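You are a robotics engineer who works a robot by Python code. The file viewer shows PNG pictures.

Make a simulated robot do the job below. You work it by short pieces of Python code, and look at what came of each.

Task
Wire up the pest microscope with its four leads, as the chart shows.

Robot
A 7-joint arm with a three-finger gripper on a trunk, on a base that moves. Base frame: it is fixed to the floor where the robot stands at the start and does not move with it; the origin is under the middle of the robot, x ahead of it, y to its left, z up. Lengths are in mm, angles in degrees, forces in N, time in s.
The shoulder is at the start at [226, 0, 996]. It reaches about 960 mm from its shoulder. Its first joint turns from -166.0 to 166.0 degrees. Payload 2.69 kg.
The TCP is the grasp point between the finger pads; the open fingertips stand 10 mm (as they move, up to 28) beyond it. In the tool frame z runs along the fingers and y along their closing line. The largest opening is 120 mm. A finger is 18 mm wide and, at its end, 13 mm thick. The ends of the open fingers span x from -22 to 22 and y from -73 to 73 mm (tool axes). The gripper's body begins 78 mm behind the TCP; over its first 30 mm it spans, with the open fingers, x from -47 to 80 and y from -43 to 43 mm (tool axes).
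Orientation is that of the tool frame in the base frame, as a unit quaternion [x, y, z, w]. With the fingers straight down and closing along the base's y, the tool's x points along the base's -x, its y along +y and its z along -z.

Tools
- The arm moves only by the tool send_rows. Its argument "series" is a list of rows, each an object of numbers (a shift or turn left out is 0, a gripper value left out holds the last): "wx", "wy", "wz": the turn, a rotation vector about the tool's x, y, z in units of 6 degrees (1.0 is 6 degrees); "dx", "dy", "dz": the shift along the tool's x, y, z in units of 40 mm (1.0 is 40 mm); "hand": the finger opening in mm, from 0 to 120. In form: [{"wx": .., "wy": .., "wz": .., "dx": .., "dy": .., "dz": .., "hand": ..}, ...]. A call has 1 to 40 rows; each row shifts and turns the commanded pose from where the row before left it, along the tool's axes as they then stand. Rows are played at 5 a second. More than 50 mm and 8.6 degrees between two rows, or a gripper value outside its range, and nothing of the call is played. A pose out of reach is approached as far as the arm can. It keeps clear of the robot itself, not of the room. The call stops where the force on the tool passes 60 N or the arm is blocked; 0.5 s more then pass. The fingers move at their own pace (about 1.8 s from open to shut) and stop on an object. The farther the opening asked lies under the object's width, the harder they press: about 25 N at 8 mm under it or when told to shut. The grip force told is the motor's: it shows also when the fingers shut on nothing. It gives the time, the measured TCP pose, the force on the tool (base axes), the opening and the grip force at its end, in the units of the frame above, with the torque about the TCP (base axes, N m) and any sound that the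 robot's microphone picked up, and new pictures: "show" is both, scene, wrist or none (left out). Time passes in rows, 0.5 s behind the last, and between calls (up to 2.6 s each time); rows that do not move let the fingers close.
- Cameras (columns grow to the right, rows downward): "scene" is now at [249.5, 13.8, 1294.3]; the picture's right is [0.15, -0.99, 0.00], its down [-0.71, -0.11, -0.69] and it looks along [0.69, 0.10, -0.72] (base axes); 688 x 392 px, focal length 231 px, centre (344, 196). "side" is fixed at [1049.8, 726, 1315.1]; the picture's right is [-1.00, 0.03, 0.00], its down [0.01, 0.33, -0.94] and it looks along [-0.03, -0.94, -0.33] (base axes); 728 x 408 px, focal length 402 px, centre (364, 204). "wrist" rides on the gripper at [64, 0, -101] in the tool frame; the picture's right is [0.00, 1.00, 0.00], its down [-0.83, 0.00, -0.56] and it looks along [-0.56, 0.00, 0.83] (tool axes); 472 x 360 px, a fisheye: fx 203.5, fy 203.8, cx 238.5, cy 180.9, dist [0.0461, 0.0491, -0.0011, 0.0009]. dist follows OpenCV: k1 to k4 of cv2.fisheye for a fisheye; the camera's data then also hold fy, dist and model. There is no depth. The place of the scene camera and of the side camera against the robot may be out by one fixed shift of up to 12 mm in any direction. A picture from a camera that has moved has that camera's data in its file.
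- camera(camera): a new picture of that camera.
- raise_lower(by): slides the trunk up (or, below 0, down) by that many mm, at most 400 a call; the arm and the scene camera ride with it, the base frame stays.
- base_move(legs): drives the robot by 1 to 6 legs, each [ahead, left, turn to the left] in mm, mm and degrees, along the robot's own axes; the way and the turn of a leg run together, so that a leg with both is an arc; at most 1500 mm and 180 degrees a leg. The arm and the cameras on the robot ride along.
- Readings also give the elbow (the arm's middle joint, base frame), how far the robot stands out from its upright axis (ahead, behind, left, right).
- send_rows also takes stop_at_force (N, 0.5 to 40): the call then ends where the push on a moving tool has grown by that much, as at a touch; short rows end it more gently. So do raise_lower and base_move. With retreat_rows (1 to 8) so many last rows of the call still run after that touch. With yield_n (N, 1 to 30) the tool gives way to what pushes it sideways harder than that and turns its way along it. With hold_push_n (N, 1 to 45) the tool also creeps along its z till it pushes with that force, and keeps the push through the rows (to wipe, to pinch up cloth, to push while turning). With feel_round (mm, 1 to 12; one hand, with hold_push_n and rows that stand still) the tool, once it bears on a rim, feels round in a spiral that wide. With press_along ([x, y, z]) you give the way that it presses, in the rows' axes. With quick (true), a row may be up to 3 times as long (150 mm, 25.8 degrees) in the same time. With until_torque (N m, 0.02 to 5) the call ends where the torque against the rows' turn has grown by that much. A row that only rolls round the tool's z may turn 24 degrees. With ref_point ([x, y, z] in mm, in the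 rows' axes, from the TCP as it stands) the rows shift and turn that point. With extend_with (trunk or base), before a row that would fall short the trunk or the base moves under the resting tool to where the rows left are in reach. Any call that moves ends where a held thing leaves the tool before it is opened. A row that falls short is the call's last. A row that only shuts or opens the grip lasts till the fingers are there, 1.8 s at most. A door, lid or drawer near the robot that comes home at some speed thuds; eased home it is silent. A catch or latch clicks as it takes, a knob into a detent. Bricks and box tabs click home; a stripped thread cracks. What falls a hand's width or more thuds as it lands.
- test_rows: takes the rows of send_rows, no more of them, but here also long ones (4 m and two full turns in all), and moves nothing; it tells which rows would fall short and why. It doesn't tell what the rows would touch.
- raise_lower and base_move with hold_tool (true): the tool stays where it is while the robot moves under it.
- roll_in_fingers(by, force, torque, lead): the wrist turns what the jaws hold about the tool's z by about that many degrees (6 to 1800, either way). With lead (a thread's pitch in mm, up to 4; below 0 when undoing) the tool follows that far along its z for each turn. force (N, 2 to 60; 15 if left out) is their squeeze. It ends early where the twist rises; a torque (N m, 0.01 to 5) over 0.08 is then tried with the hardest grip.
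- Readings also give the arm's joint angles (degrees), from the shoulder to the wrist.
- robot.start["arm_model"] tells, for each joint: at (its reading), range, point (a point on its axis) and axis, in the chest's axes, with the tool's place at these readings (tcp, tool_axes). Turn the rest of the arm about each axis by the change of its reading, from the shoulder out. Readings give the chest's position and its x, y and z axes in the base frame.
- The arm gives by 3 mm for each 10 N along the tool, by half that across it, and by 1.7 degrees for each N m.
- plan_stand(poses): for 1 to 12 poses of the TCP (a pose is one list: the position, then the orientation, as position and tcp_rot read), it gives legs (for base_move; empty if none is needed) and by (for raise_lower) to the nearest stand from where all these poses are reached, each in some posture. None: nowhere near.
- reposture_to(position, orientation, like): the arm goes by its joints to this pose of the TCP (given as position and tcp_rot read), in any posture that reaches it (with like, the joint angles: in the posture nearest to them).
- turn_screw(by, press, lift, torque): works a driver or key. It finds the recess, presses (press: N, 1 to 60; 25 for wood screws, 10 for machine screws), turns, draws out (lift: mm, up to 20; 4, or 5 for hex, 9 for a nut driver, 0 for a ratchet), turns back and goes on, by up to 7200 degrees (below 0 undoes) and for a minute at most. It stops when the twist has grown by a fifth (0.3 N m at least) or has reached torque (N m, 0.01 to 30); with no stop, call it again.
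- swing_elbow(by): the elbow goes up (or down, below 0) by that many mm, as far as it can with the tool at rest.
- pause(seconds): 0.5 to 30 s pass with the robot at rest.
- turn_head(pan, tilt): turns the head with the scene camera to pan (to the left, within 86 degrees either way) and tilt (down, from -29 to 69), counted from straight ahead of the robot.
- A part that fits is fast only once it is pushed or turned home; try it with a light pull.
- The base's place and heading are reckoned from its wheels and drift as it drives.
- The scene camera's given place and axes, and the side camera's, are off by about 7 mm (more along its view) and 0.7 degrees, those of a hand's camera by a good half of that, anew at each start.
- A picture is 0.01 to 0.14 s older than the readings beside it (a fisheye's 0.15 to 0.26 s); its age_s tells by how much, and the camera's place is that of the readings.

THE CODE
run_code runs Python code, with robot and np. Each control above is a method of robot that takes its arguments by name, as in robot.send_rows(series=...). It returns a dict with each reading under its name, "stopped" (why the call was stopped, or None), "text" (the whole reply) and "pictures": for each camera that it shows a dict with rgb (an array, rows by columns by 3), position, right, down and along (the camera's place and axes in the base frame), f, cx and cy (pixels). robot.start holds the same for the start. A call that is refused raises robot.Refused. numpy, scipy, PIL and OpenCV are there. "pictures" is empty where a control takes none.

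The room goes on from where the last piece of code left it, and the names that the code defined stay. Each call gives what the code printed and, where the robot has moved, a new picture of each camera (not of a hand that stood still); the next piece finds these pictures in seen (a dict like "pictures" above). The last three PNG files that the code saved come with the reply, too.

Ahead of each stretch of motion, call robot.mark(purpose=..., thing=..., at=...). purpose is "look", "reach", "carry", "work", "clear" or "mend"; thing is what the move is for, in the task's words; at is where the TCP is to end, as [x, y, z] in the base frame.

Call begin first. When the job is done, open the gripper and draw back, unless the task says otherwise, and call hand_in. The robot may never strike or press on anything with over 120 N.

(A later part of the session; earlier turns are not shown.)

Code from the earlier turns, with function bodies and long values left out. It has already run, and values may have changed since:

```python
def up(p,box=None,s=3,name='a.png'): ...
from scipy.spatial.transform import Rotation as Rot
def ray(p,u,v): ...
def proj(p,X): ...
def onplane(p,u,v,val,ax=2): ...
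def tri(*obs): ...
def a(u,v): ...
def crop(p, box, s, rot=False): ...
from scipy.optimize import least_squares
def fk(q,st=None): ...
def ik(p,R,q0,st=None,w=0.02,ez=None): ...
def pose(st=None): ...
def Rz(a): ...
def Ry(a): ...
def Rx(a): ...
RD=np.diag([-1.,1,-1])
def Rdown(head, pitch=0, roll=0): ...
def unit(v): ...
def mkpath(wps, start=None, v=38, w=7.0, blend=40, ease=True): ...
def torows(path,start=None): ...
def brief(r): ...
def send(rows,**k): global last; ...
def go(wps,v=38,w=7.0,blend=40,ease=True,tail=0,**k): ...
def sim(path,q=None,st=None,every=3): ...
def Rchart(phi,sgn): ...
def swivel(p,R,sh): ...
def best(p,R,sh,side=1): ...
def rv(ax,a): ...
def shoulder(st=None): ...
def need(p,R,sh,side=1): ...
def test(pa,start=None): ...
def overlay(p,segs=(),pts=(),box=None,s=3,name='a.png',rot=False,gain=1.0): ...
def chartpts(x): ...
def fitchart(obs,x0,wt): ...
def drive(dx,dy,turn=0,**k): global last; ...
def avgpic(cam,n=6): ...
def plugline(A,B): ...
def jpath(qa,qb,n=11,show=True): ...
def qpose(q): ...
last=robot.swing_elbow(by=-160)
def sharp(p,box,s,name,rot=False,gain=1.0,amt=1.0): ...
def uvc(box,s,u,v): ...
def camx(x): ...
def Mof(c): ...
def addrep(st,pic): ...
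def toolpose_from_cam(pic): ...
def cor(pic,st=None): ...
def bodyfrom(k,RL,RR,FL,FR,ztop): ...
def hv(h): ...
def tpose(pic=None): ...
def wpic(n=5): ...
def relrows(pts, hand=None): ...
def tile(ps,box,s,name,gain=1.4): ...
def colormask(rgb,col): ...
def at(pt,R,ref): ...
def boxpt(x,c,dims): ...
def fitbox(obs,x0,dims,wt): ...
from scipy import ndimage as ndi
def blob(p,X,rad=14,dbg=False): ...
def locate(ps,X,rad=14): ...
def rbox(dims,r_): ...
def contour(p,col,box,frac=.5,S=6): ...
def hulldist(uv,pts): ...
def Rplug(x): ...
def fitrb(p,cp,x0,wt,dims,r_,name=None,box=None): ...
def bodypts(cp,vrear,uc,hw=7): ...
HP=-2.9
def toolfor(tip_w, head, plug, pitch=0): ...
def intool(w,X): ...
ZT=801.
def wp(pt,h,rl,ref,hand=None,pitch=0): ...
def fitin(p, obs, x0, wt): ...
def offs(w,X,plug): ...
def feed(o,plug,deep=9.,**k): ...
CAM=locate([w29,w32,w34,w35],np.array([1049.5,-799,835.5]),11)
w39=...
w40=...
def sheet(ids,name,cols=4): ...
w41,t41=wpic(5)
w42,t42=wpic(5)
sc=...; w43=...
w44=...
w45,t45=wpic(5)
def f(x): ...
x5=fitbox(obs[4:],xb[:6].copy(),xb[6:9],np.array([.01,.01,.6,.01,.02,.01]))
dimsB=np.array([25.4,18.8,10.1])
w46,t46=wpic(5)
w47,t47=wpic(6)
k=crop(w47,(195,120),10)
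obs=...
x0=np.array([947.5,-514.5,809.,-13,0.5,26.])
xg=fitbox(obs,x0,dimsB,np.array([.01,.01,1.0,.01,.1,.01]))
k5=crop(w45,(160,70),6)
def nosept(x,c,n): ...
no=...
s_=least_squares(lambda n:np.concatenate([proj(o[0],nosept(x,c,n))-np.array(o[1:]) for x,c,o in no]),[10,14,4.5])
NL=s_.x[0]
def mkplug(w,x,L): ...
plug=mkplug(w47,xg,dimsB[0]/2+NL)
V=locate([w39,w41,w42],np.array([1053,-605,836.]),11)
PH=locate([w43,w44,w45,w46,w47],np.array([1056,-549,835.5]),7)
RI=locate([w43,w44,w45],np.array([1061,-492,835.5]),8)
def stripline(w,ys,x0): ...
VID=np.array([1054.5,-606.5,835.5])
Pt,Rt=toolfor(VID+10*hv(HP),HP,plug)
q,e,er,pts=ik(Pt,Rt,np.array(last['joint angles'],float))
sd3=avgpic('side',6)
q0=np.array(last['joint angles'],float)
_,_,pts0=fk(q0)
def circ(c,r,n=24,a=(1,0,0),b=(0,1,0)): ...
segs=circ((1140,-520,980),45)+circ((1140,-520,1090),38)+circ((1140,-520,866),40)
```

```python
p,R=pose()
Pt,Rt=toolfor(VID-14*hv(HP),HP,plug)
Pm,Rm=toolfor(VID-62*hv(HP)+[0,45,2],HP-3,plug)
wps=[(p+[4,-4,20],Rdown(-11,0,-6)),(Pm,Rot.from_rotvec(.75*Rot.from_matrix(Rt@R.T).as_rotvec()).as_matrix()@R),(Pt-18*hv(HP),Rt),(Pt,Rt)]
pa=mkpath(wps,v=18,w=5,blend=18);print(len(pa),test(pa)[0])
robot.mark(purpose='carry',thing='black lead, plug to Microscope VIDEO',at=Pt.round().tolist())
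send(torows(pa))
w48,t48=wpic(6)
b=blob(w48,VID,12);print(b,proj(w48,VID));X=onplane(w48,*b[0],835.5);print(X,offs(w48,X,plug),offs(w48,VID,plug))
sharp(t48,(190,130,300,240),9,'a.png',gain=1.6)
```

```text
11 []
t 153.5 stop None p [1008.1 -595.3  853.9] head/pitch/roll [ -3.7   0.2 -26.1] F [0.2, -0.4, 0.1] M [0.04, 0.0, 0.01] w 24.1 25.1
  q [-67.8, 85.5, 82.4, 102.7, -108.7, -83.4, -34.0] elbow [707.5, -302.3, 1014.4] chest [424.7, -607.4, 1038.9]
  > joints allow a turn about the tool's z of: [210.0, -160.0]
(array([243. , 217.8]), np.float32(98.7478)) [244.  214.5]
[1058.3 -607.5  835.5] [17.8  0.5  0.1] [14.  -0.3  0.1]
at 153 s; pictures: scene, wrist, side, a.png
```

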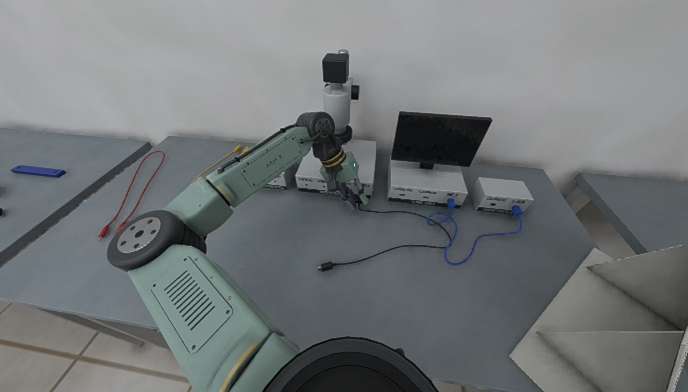

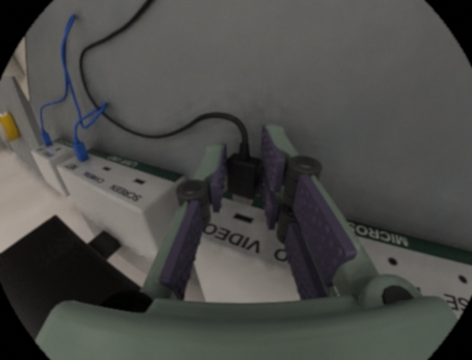

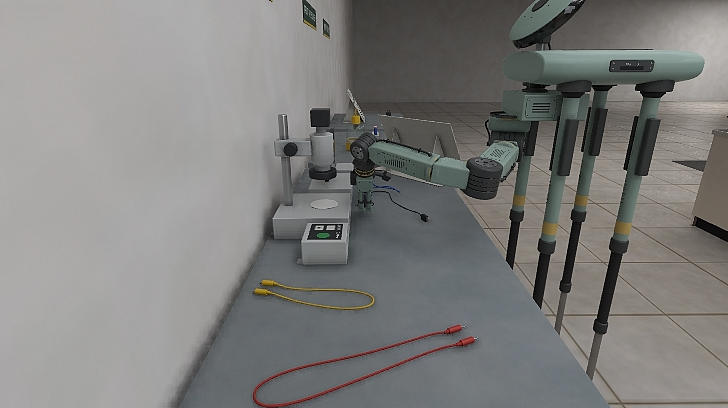

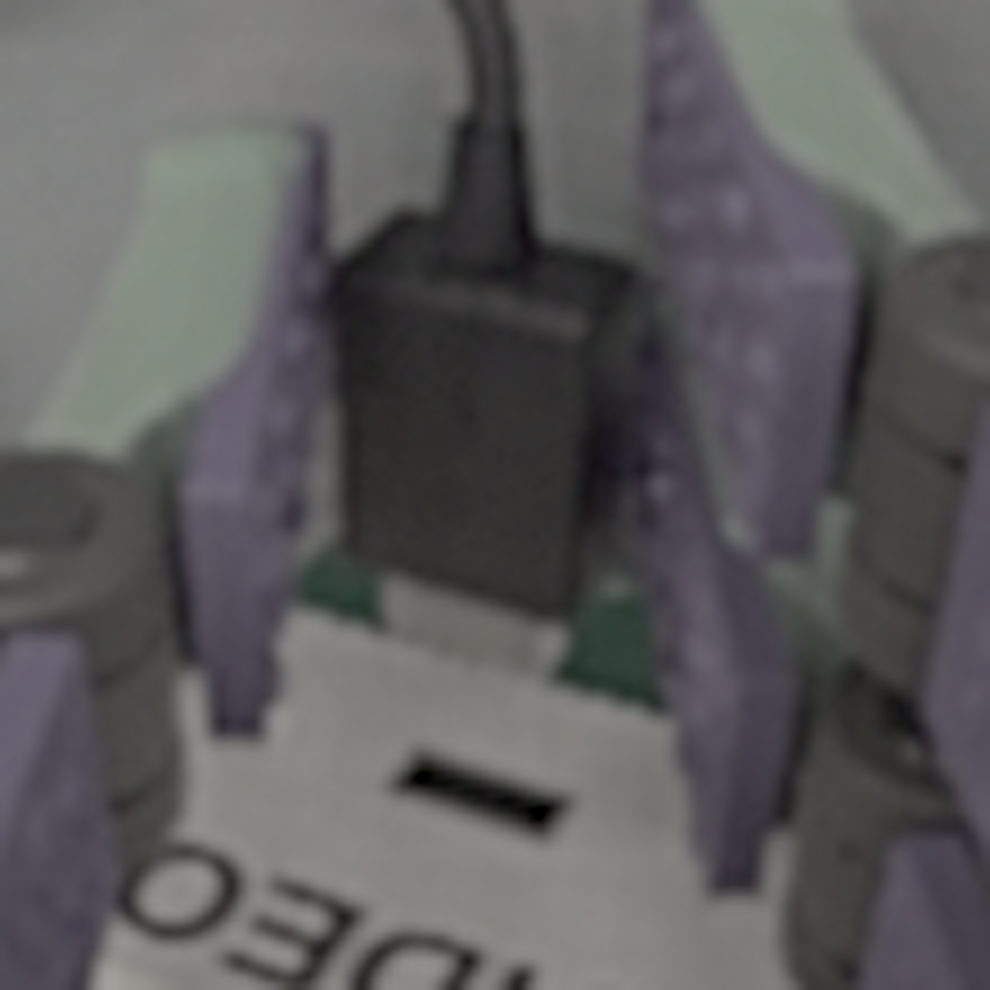

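```python
X=onplane(w48,*b[0],836.0);o=offs(w48,X,plug);print(X,o)
p,R=pose();p48=p.copy()
robot.mark(purpose='work',thing='black lead, plug into Microscope VIDEO',at=(p+R@plug['R']@(o+[9.5,0,0])).round().tolist())
r=feed(o,plug,deep=8.)
p,R=pose();print('moved',plug['R'].T@R.T@(p-p48))
w49,t49=wpic(6);sharp(t49,(190,130,300,240),9,'a.png',gain=1.6)
```

```text
[1057.8 -607.3  836. ] [17.3  0.3 -0.4]
t 155.5 stop stopped in row 7: the force on the tool changed by as much as was asked; the commanded pose now lies on the row's line, as far along as the tool got p [1024.7 -595.3  853.6] head/pitch/roll [ -3.9  -0.4 -26. ] F [-0.9, 0.5, -1.6] M [0.06, 0.07, 0.02] w 24.1 24.8
  q [-65.0, 85.5, 82.2, 98.6, -108.7, -84.5, -32.7] elbow [724.7, -312.3, 1015.9] chest [424.8, -607.4, 1038.8]
  > joints allow a turn about the tool's z of: [200.0, -160.0]
  > stopped in row 7: the force on the tool changed by as much as was asked; the commanded pose now lies on the row's line, as far along as the tool got
moved [16.6 -0.8  0.1]
at 155 s; pictures: scene, wrist, side, a.png
```

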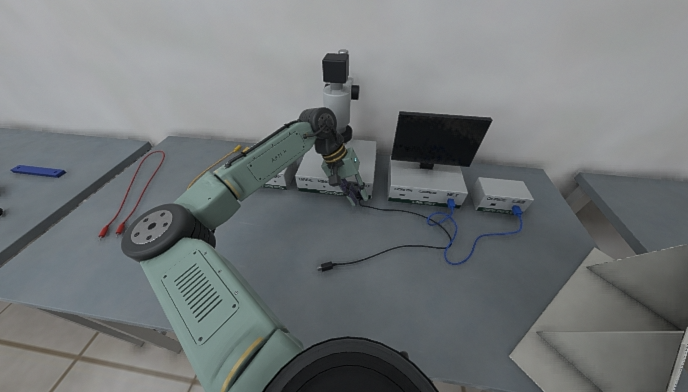

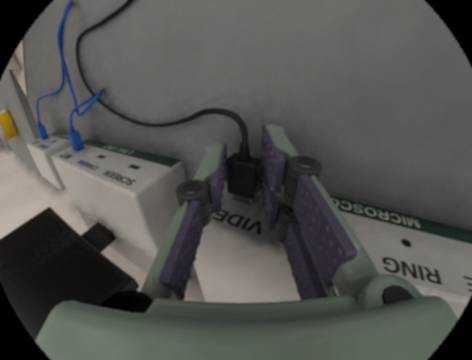

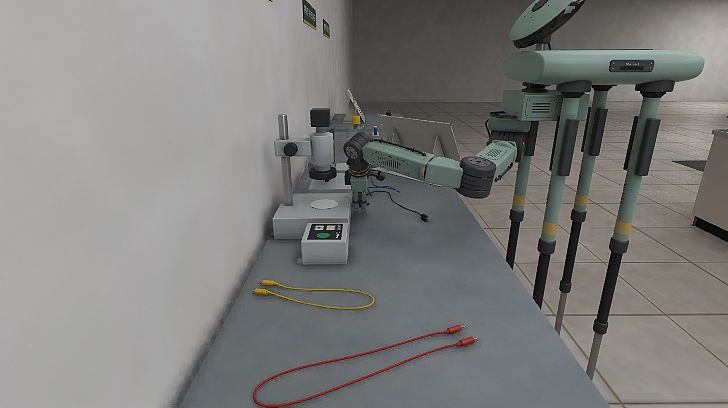

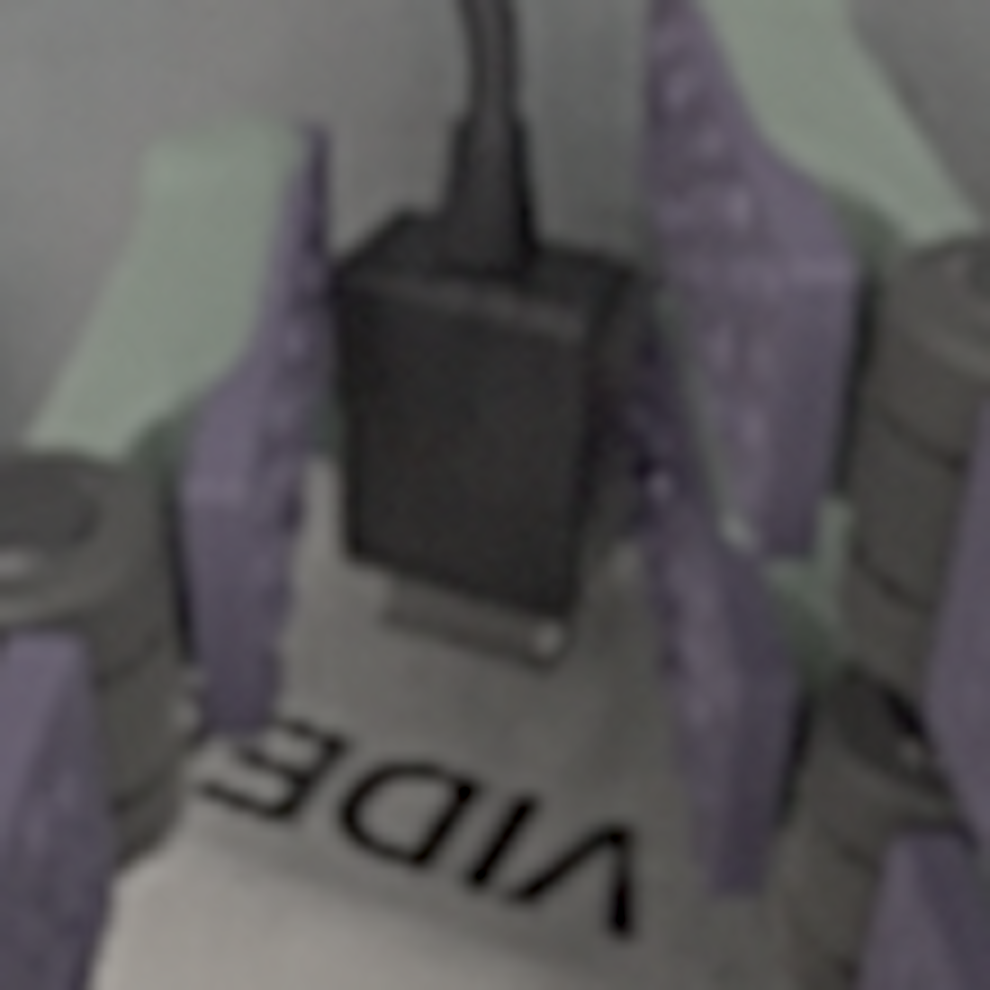

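```python
p49=pose()[0]
r=send([{'dx':0}]*8,hold_push_n=14,press_along=plug['R'][:,0].tolist(),feel_round=2)
p,R=pose();print('moved',plug['R'].T@R.T@(p-p49))
w50,t50=wpic(6);sharp(t50,(190,130,300,240),9,'a.png',gain=1.6)
```

```text
t 159.3 stop stopped in row 8: it sank and bears again, or is held from two sides; the commanded pose is now the measured one p [1030.2 -594.7  854.8] head/pitch/roll [ -4.4  -0.9 -25.4] F [-1.8, 0.4, 1.0] M [0.01, -0.01, 0.04] w 24.1 24.8
  q [-63.5, 85.5, 82.0, 96.6, -108.5, -85.8, -32.0] elbow [733.1, -315.6, 1017.5] chest [424.6, -607.4, 1038.9]
  > mean force: [-8.06, 1.05, -1.97]
  > joints allow a turn about the tool's z of: [200.0, -160.0]
  > the tool went since the first touch: [5.6, 0.0, -0.2]
  > heard: snap
  > stopped in row 8: it sank and bears again, or is held from two sides; the commanded pose is now the measured one
moved [ 5.4 -1.  -1.3]
at 159 s; pictures: scene, wrist, side, a.png
```

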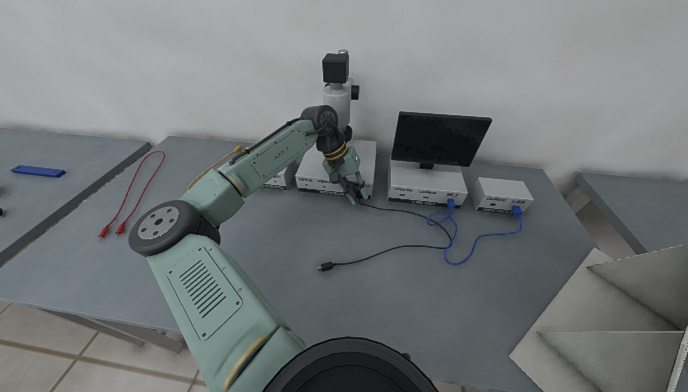

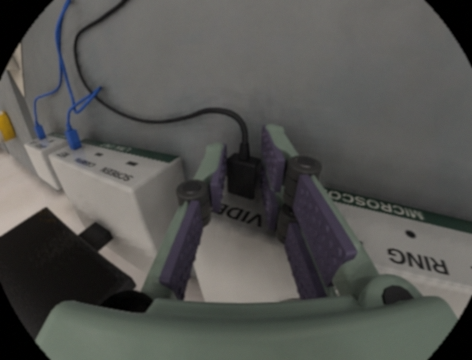

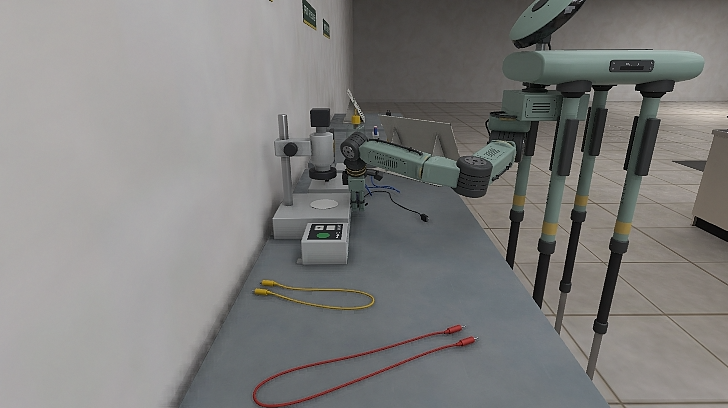

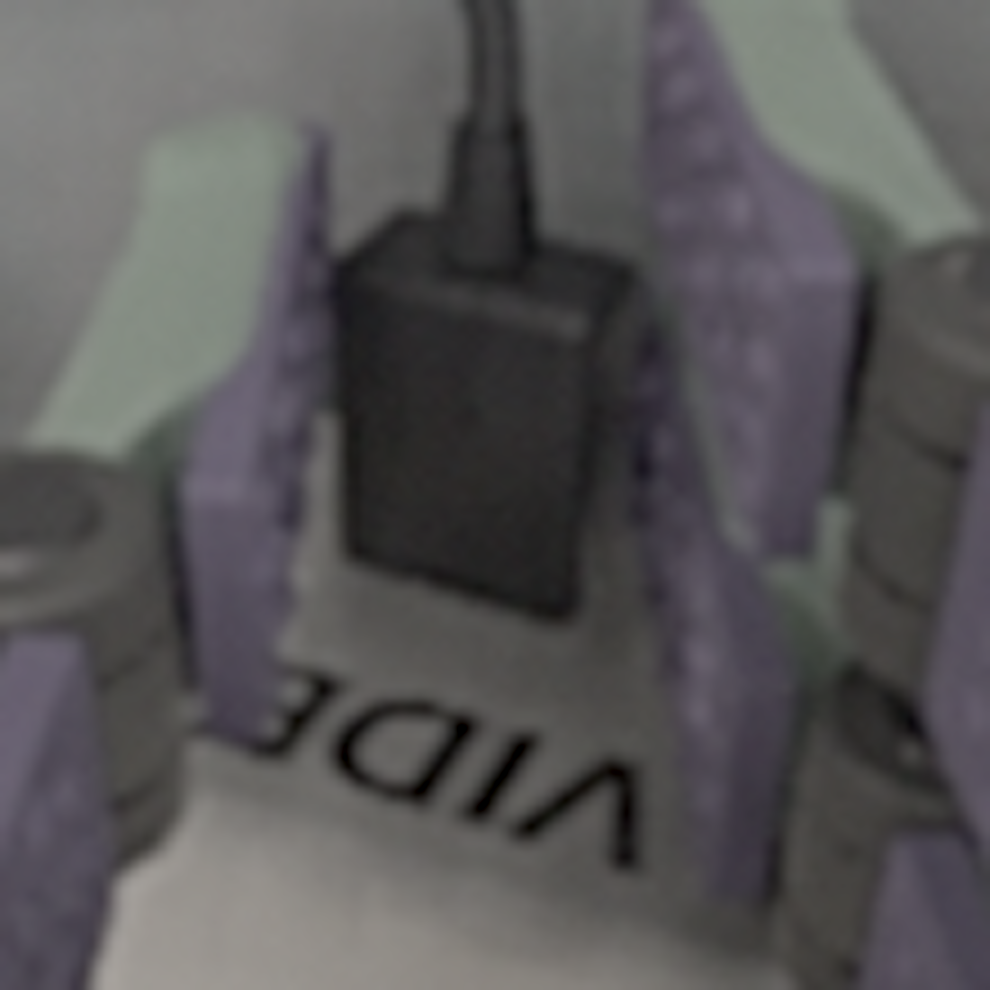

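```python
sc4=avgpic('scene',8);sharp(sc4,(300,190,480,290),8,'a.png',gain=1.4)
sd4=avgpic('side',8);sharp(sd4,(340,165,450,235),12,'b.png',gain=1.4)
p,R=pose()
for hd in (105,112,118):
    Rg=Rdown(hd);G=(at([805,-530,ZT+10],Rg,[-2,0,22]),Rg)
    pa=mkpath([(p-14*hv(HP)-R[:,2]*22,R),(np.array([940,-560,900.]),Rdown(35,0,-8)),(G[0]+[10,0,50],Rdown(hd-8)),G])
    print(hd,len(pa),test(pa)[0],ik(*G,np.array([-89.1,101.2,88,134.4,-99.5,-83.5,-154.6]))[0].round())
```

```text
105 20 [] [ -91.  101.   88.  143.  -99.  -82. -160.]
112 21 [] [ -91.  102.   88.  143.  -99.  -82. -166.]
118 21 [] [ -92.  109.   90.  143. -102.  -74. -171.]
at 159 s; pictures: scene, wrist, side, a.png, b.png
```

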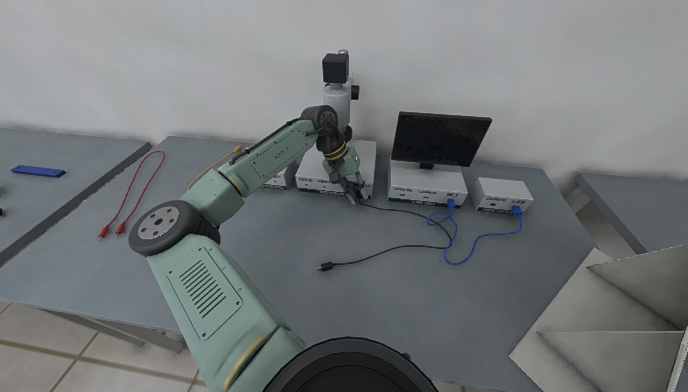

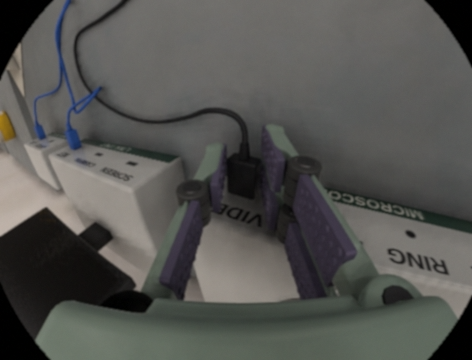

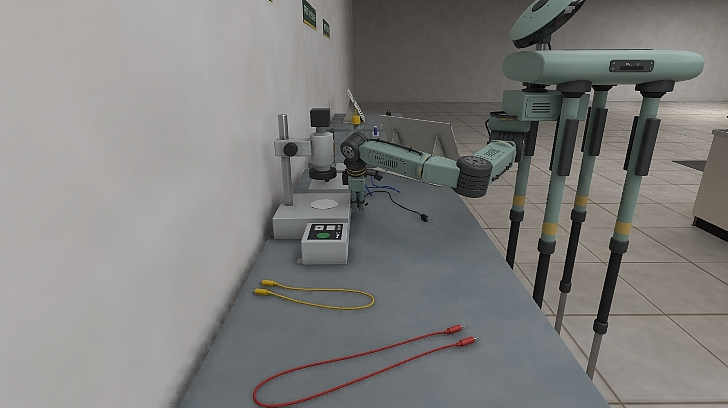

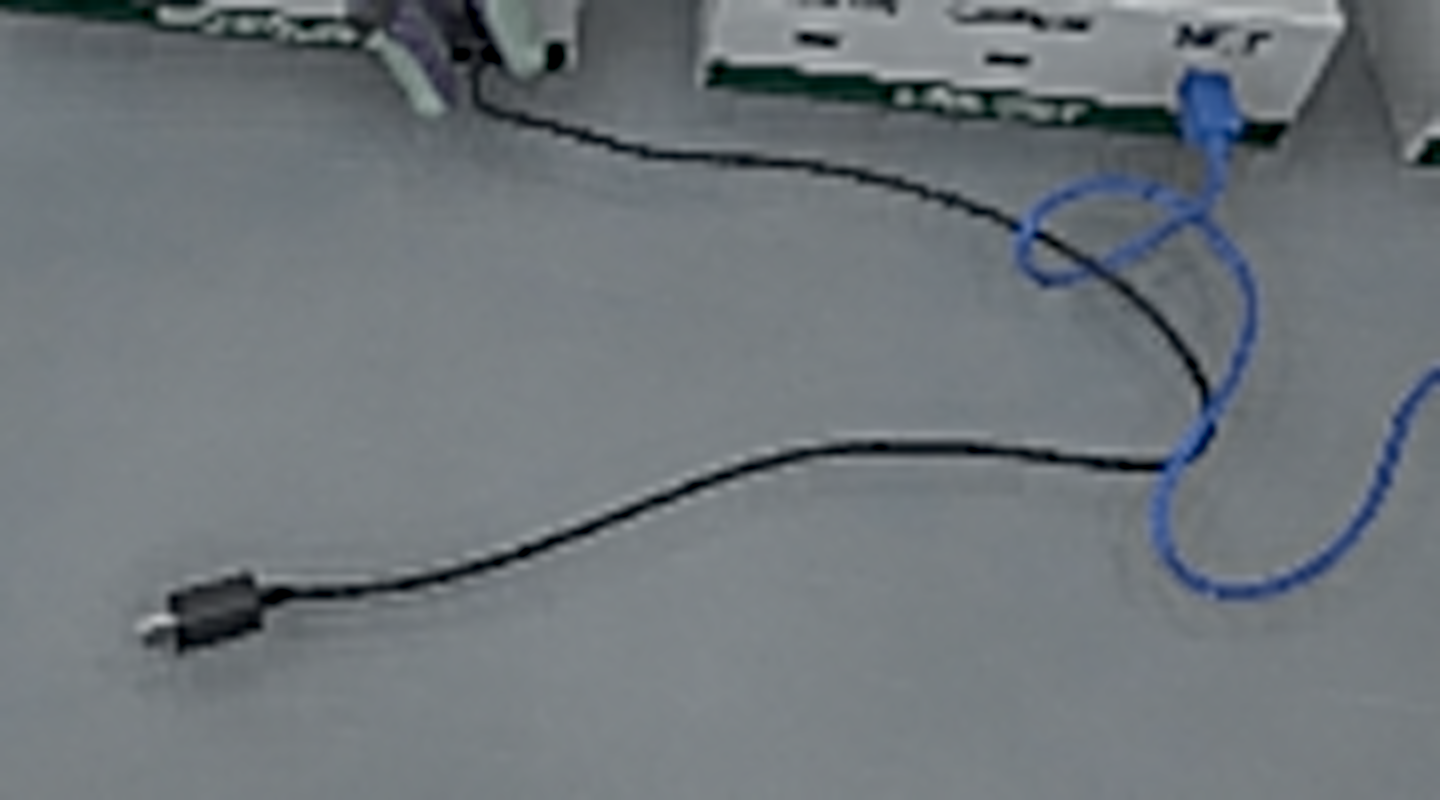

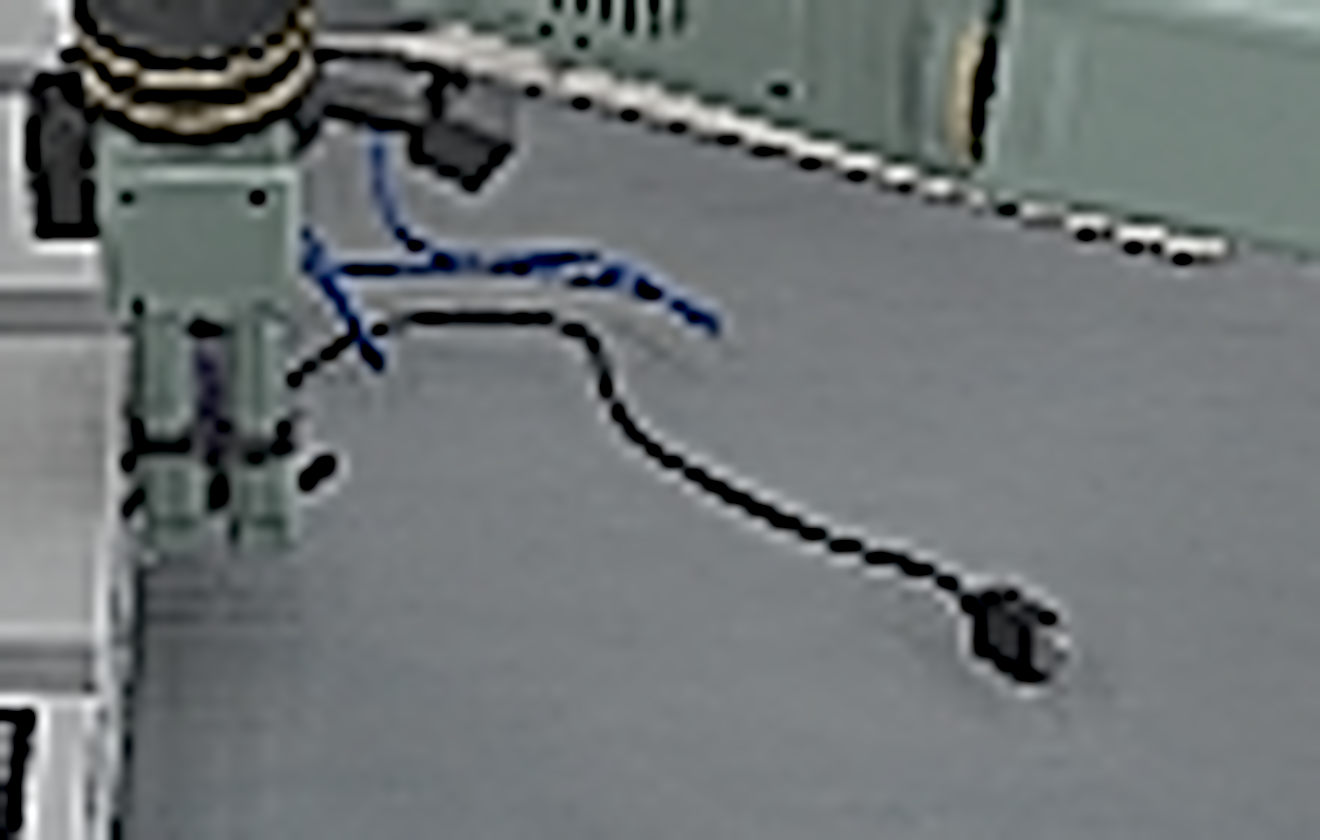

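```python
k=crop(sc4,(300,190),8)
A=onplane(*k(258,598),ZT+10);B=onplane(*k(172,622),ZT+10);c,hd,L=plugline(A,B);print(c,hd,L)
tr=[(1030,232,14),(1110,275,10),(1180,345,6),(1210,420,4),(1170,465,3),(1000,452,3),(850,448,3),(700,485,3),(520,552,3),(400,585,5),(290,596,10)]
Pn=np.array([onplane(*k(u,v),ZT+z) for u,v,z in tr]);print(Pn.round(0)[[0,3,-1]],np.linalg.norm(np.diff(Pn,axis=0),axis=1).sum())
print(onplane(*k(1020,262),ZT+10),onplane(*k(1005,58),835.5),CAM)
p,R=pose()
hd=min(hd,112);Rg=Rdown(hd);Pg=at([c[0]-3,c[1]-2,ZT+10],Rg,[-2,0,22])
robot.mark(purpose='clear',thing='black lead, plug in Microscope VIDEO',at=(p-14*hv(HP)-R[:,2]*26).round().tolist())
send([{'hand':33}])
pa=mkpath([(p-8*hv(HP)-R[:,2]*26,R,33),(np.array([960,-568,902.]),Rdown(20,0,-12),30),(Pg+[16,0,52],Rdown(hd-12),30),(Pg+[0,0,28],Rg,30)],blend=25)
robot.mark(purpose='reach',thing='black lead, second plug',at=Pg.round().tolist())
send(torows(pa))
w51,t51=wpic(5);sharp(t51,(160,60,340,220),6,'a.png',gain=1.6)
sc=avgpic('scene',6);sharp(sc,(330,170,480,270),8,'b.png',gain=1.3)
```

```text
[ 812.1 -531.8  811. ] 112.34145806135825 27.111505846373596
[[ 982. -802.  815.]
 [ 914. -853.  805.]
 [ 819. -554.  811.]] 415.1823360775714
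[ 971.2 -798.   811. ] [1048.8 -798.   835.5] [1048.7 -798.8  835.6]
t 160.7 stop None p [1030.9 -595.8  857.8] head/pitch/roll [ -4.4  -0.9 -25.4] F [-0.1, -0.3, -1.0] M [-0.01, -0.02, 0.01] w 33.7 0.0
  q [-63.4, 85.7, 81.6, 96.5, -108.7, -86.1, -32.1] elbow [732.4, -317.3, 1015.1] chest [424.7, -607.4, 1038.9]
  > mean force: [-0.28, 0.23, 0.27]
  > joints allow a turn about the tool's z of: [200.0, -160.0]
t 165.7 stop None p [ 810.  -534.2  858.5] head/pitch/roll [111.8  -0.1   0.2] F [-0.2, -0.3, 0.1] M [-0.01, 0.02, -0.01] w 29.7 0.1
  q [-91.5, 107.9, 84.4, 141.6, -105.7, -79.3, -164.4] elbow [569.4, -270.9, 1152.7] chest [424.6, -607.0, 1036.8]
  > joints allow a turn about the tool's z of: [340.0, 0.0]
at 166 s; pictures: scene, wrist, side, a.png, b.png
```

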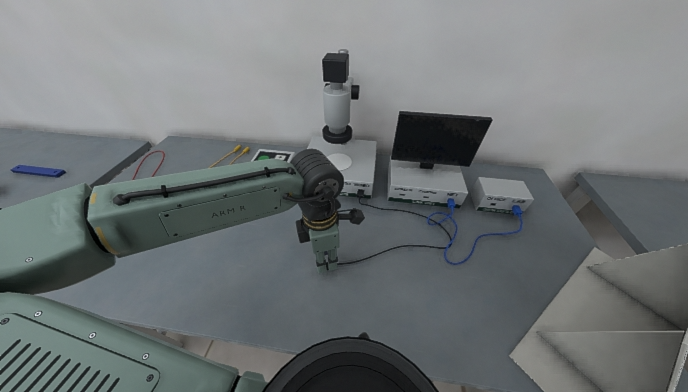

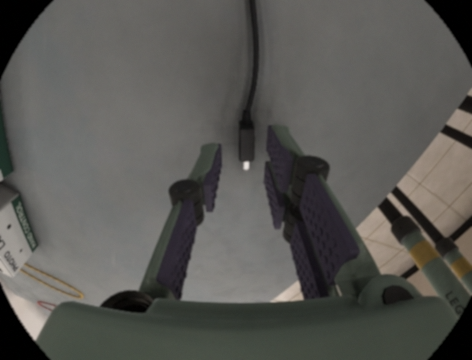

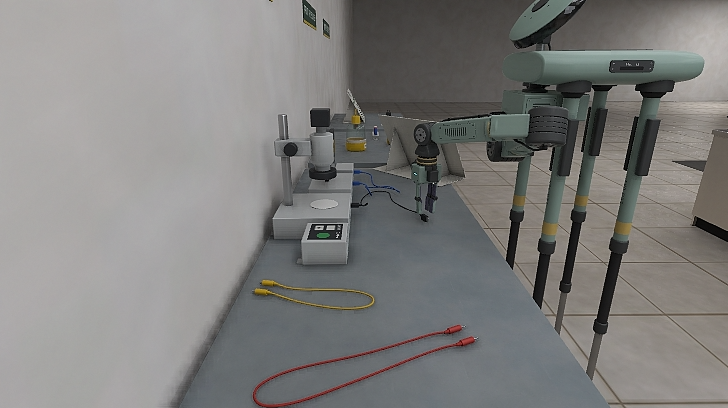

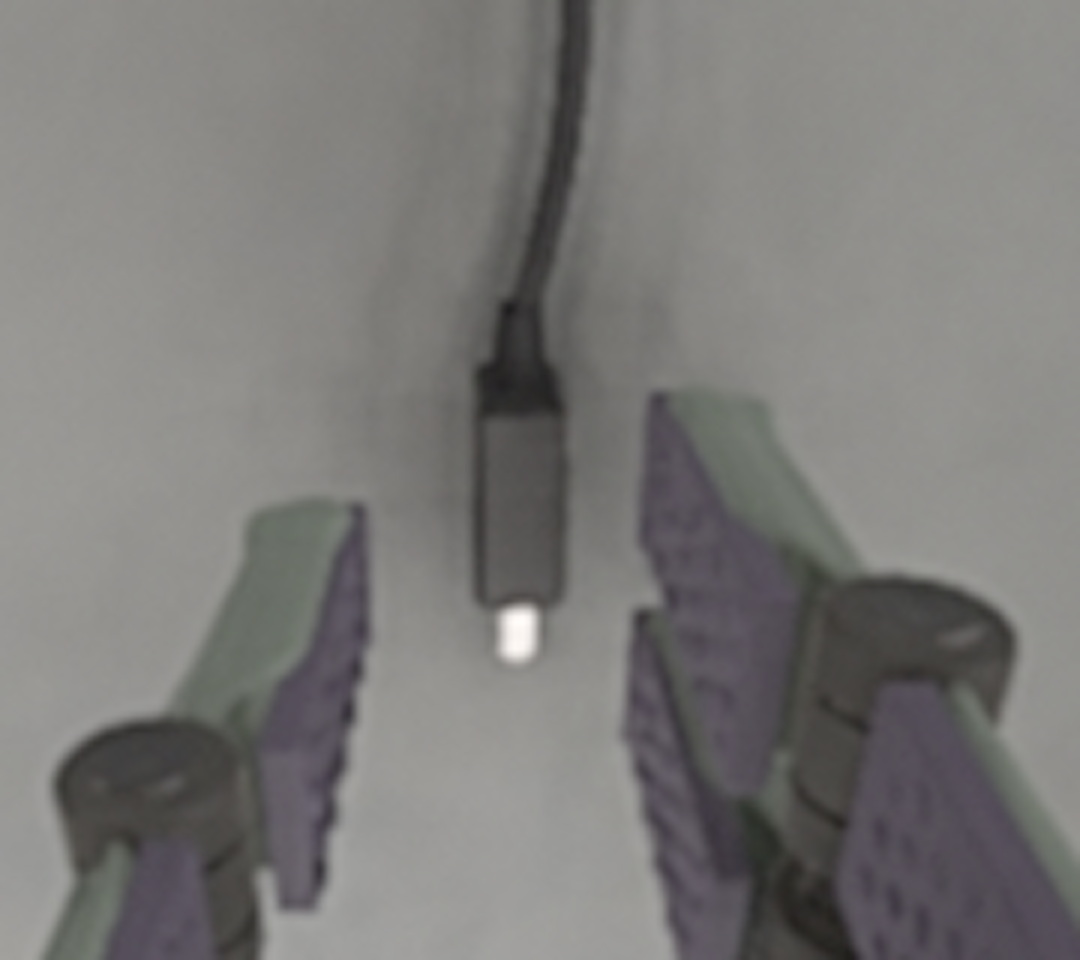

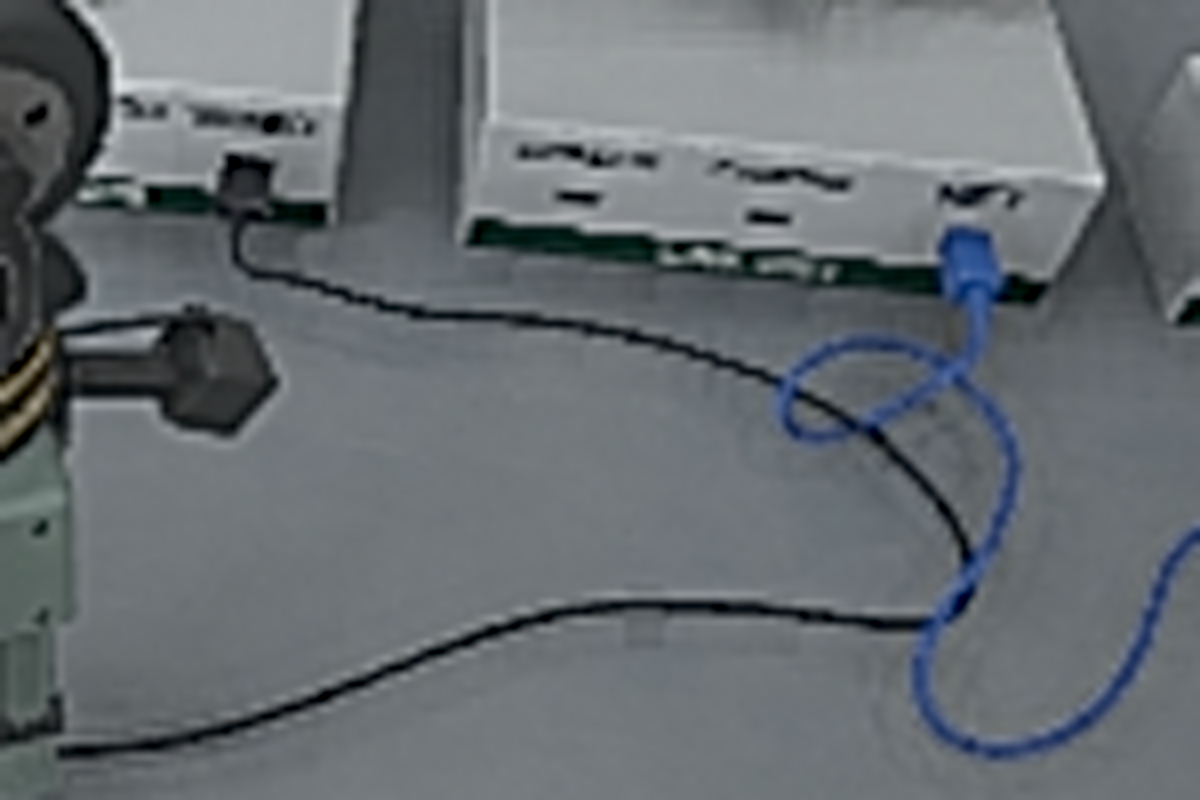

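```python
k=crop(w51,(160,60),6)
fr,hd=bodyfrom(k,(478,415),(565,415),(478,604),(565,604),ZT+18.8)
c=fr-12.7*hv(hd);c[2]=ZT+9.4
Rg=Rdown(hd);cen=np.array([-2,0,22.]);Pg=at(c,Rg,cen);print(Pg)
robot.mark(purpose='reach',thing='black lead, second plug',at=Pg.round().tolist())
r=go([(Pg+[0,0,14],Rg,24),(Pg,Rg,24)],v=10,w=4,blend=6)
send([{'hand':0}])
w52,t52=wpic(4);sharp(t52,(170,90,350,240),5,'a.png',gain=1.5)
for he,x_ in ((-4,945),(-10,935),(0,945)):
    wps=[wp((c[0]+4,c[1]+4,ZT+45),hd-10,0,cen),wp((850,-492,ZT+68),58,-10,cen),wp((900,-445,ZT+66),18,-42,cen),wp((x_-8,-403,ZT+50),he+4,-62,cen),wp((x_,-368,ZT+33),he,-66,cen)]
    pa=mkpath(wps,v=28);print(he,len(pa),test(pa)[0])
sim(pa,every=3)
```

```text
len 24.7 w 10.0 10.8 front [ 802.8 -525.8  819.8] head 113.2
[ 808.6 -539.3  832.4]
t 167.0 stop None p [ 808.9 -540.1  831.8] head/pitch/roll [113.3   0.4   0.2] F [0.0, 0.6, 0.0] M [0.01, 0.01, -0.01] w 23.7 0.1
  q [-89.3, 107.0, 89.3, 143.0, -101.0, -77.3, -168.7] elbow [582.8, -272.9, 1141.6] chest [424.6, -607.0, 1036.8]
  > joints allow a turn about the tool's z of: [340.0, 0.0]
t 167.8 stop None p [ 808.5 -540.1  832.5] head/pitch/roll [113.3   0.3   0. ] F [0.8, 0.9, -0.4] M [0.0, 0.0, 0.01] w 12.4 25.4
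  q [-89.4, 106.9, 89.3, 142.9, -101.0, -77.3, -168.6] elbow [581.7, -273.8, 1142.8] chest [424.5, -607.0, 1036.8]
  > mean force: [0.21, 0.18, -0.37]
  > joints allow a turn about the tool's z of: [340.0, 0.0]
-4 23 []
-10 24 []
0 23 []
0 p [ 809.3 -539.2  839.6] q [ -90.  107.   88.  143. -102.  -78. -166.] err 0.0 0.0 elb [ 578. -271. 1144.] wr [ 810. -540. 1075.]
3 p [ 819.7 -525.8  873. ] q [ -93.  105.   81.  141. -105.  -82. -144.] err 0.0 0.0 elb [ 558. -267. 1138.] wr [ 811. -523. 1108.]
6 p [ 834.3 -506.6  882.9] q [ -97.  101.   78.  139. -103.  -83. -120.] err 0.0 0.0 elb [ 535. -259. 1114.] wr [ 809. -495. 1117.]
9 p [ 850.1 -486.1  889.4] q [-101.   95.   77.  136. -103.  -83.  -94.] err 0.0 0.0 elb [ 510. -253. 1075.] wr [ 809. -451. 1119.]
12 p [ 869.  -462.4  887.1] q [-105.   84.   76.  128. -107.  -82.  -66.] err 0.0 0.0 elb [ 486. -254. 1008.] wr [ 814. -376. 1099.]
15 p [ 888.5 -438.   883.7] q [-103.   75.   75.  116. -114.  -86.  -40.] err 0.0 0.0 elb [ 495. -262.  952.] wr [ 836. -301. 1068.]
18 p [ 917.3 -403.2  870.3] q [ -96.   69.   74.   95. -123.  -96.  -18.] err 0.0 0.0 elb [ 542. -272.  915.] wr [ 887. -216. 1009.]
21 p [ 941.2 -354.9  846.5] q [ -85.   68.   72.   69. -129. -109.   -0.] err 0.0 0.0 elb [ 607. -283.  912.] wr [ 938. -141.  945.]
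22 p [ 943.  -347.9  842.9] q [ -83.   68.   71.   65. -129. -111.    2.] err 0.0 0.0 elb [ 616. -285.  914.] wr [ 943. -133.  939.]
at 168 s; pictures: scene, wrist, side, a.png
```

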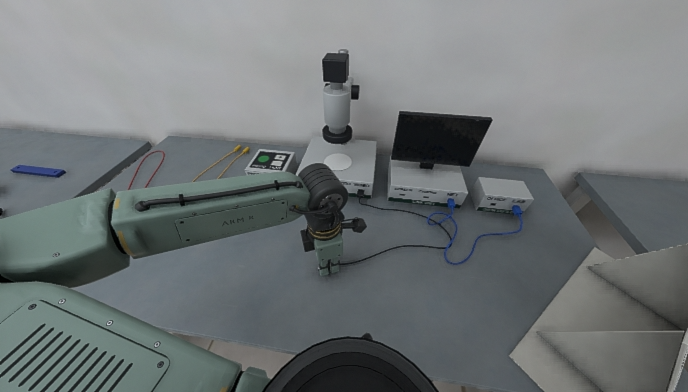

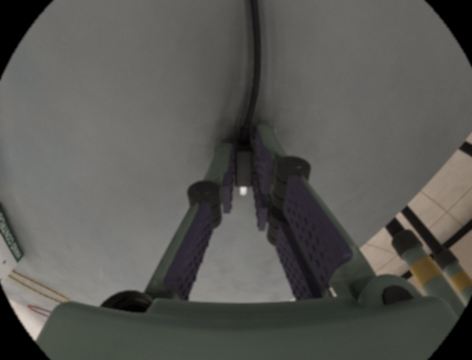

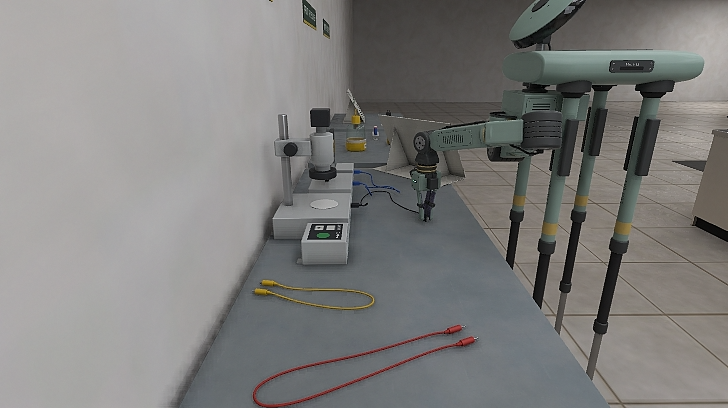

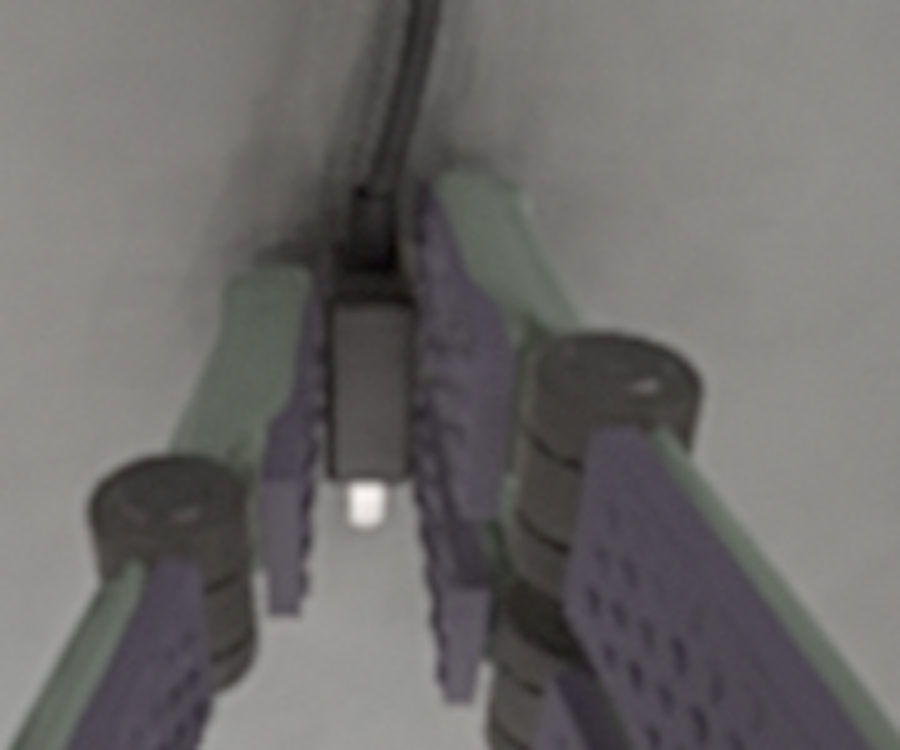

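```python
he,x_=-5,942
wps=[wp((c[0]+4,c[1]+4,ZT+45),hd-10,0,cen),wp((852,-494,ZT+68),58,-10,cen),wp((902,-448,ZT+66),18,-42,cen),wp((x_-8,-406,ZT+50),he+4,-62,cen),wp((x_,-372,ZT+33),he,-66,cen)]
pa=mkpath(wps,v=26)
robot.mark(purpose='carry',thing='black lead, second plug (to lie flat)',at=wps[-1][0].round().tolist())
send(torows(pa))
w53,t53=wpic(5);sharp(t53,(100,40,372,260),4,'a.png',gain=1.5)
sc=avgpic('scene',5);sharp(sc,(240,150,540,290),5,'b.png',gain=1.3)
```

```text
t 172.8 stop None p [ 942.9 -351.   842.3] head/pitch/roll [ -4.6   0.  -66. ] F [0.3, -0.5, -0.3] M [-0.01, -0.01, 0.07] w 11.9 24.5
  q [-80.4, 69.8, 72.6, 62.2, -129.8, -114.1, 5.5] elbow [629.8, -286.2, 925.2] chest [424.5, -607.0, 1036.7]
  > joints allow a turn about the tool's z of: [160.0, -190.0]
at 173 s; pictures: scene, wrist, side, a.png, b.png
```

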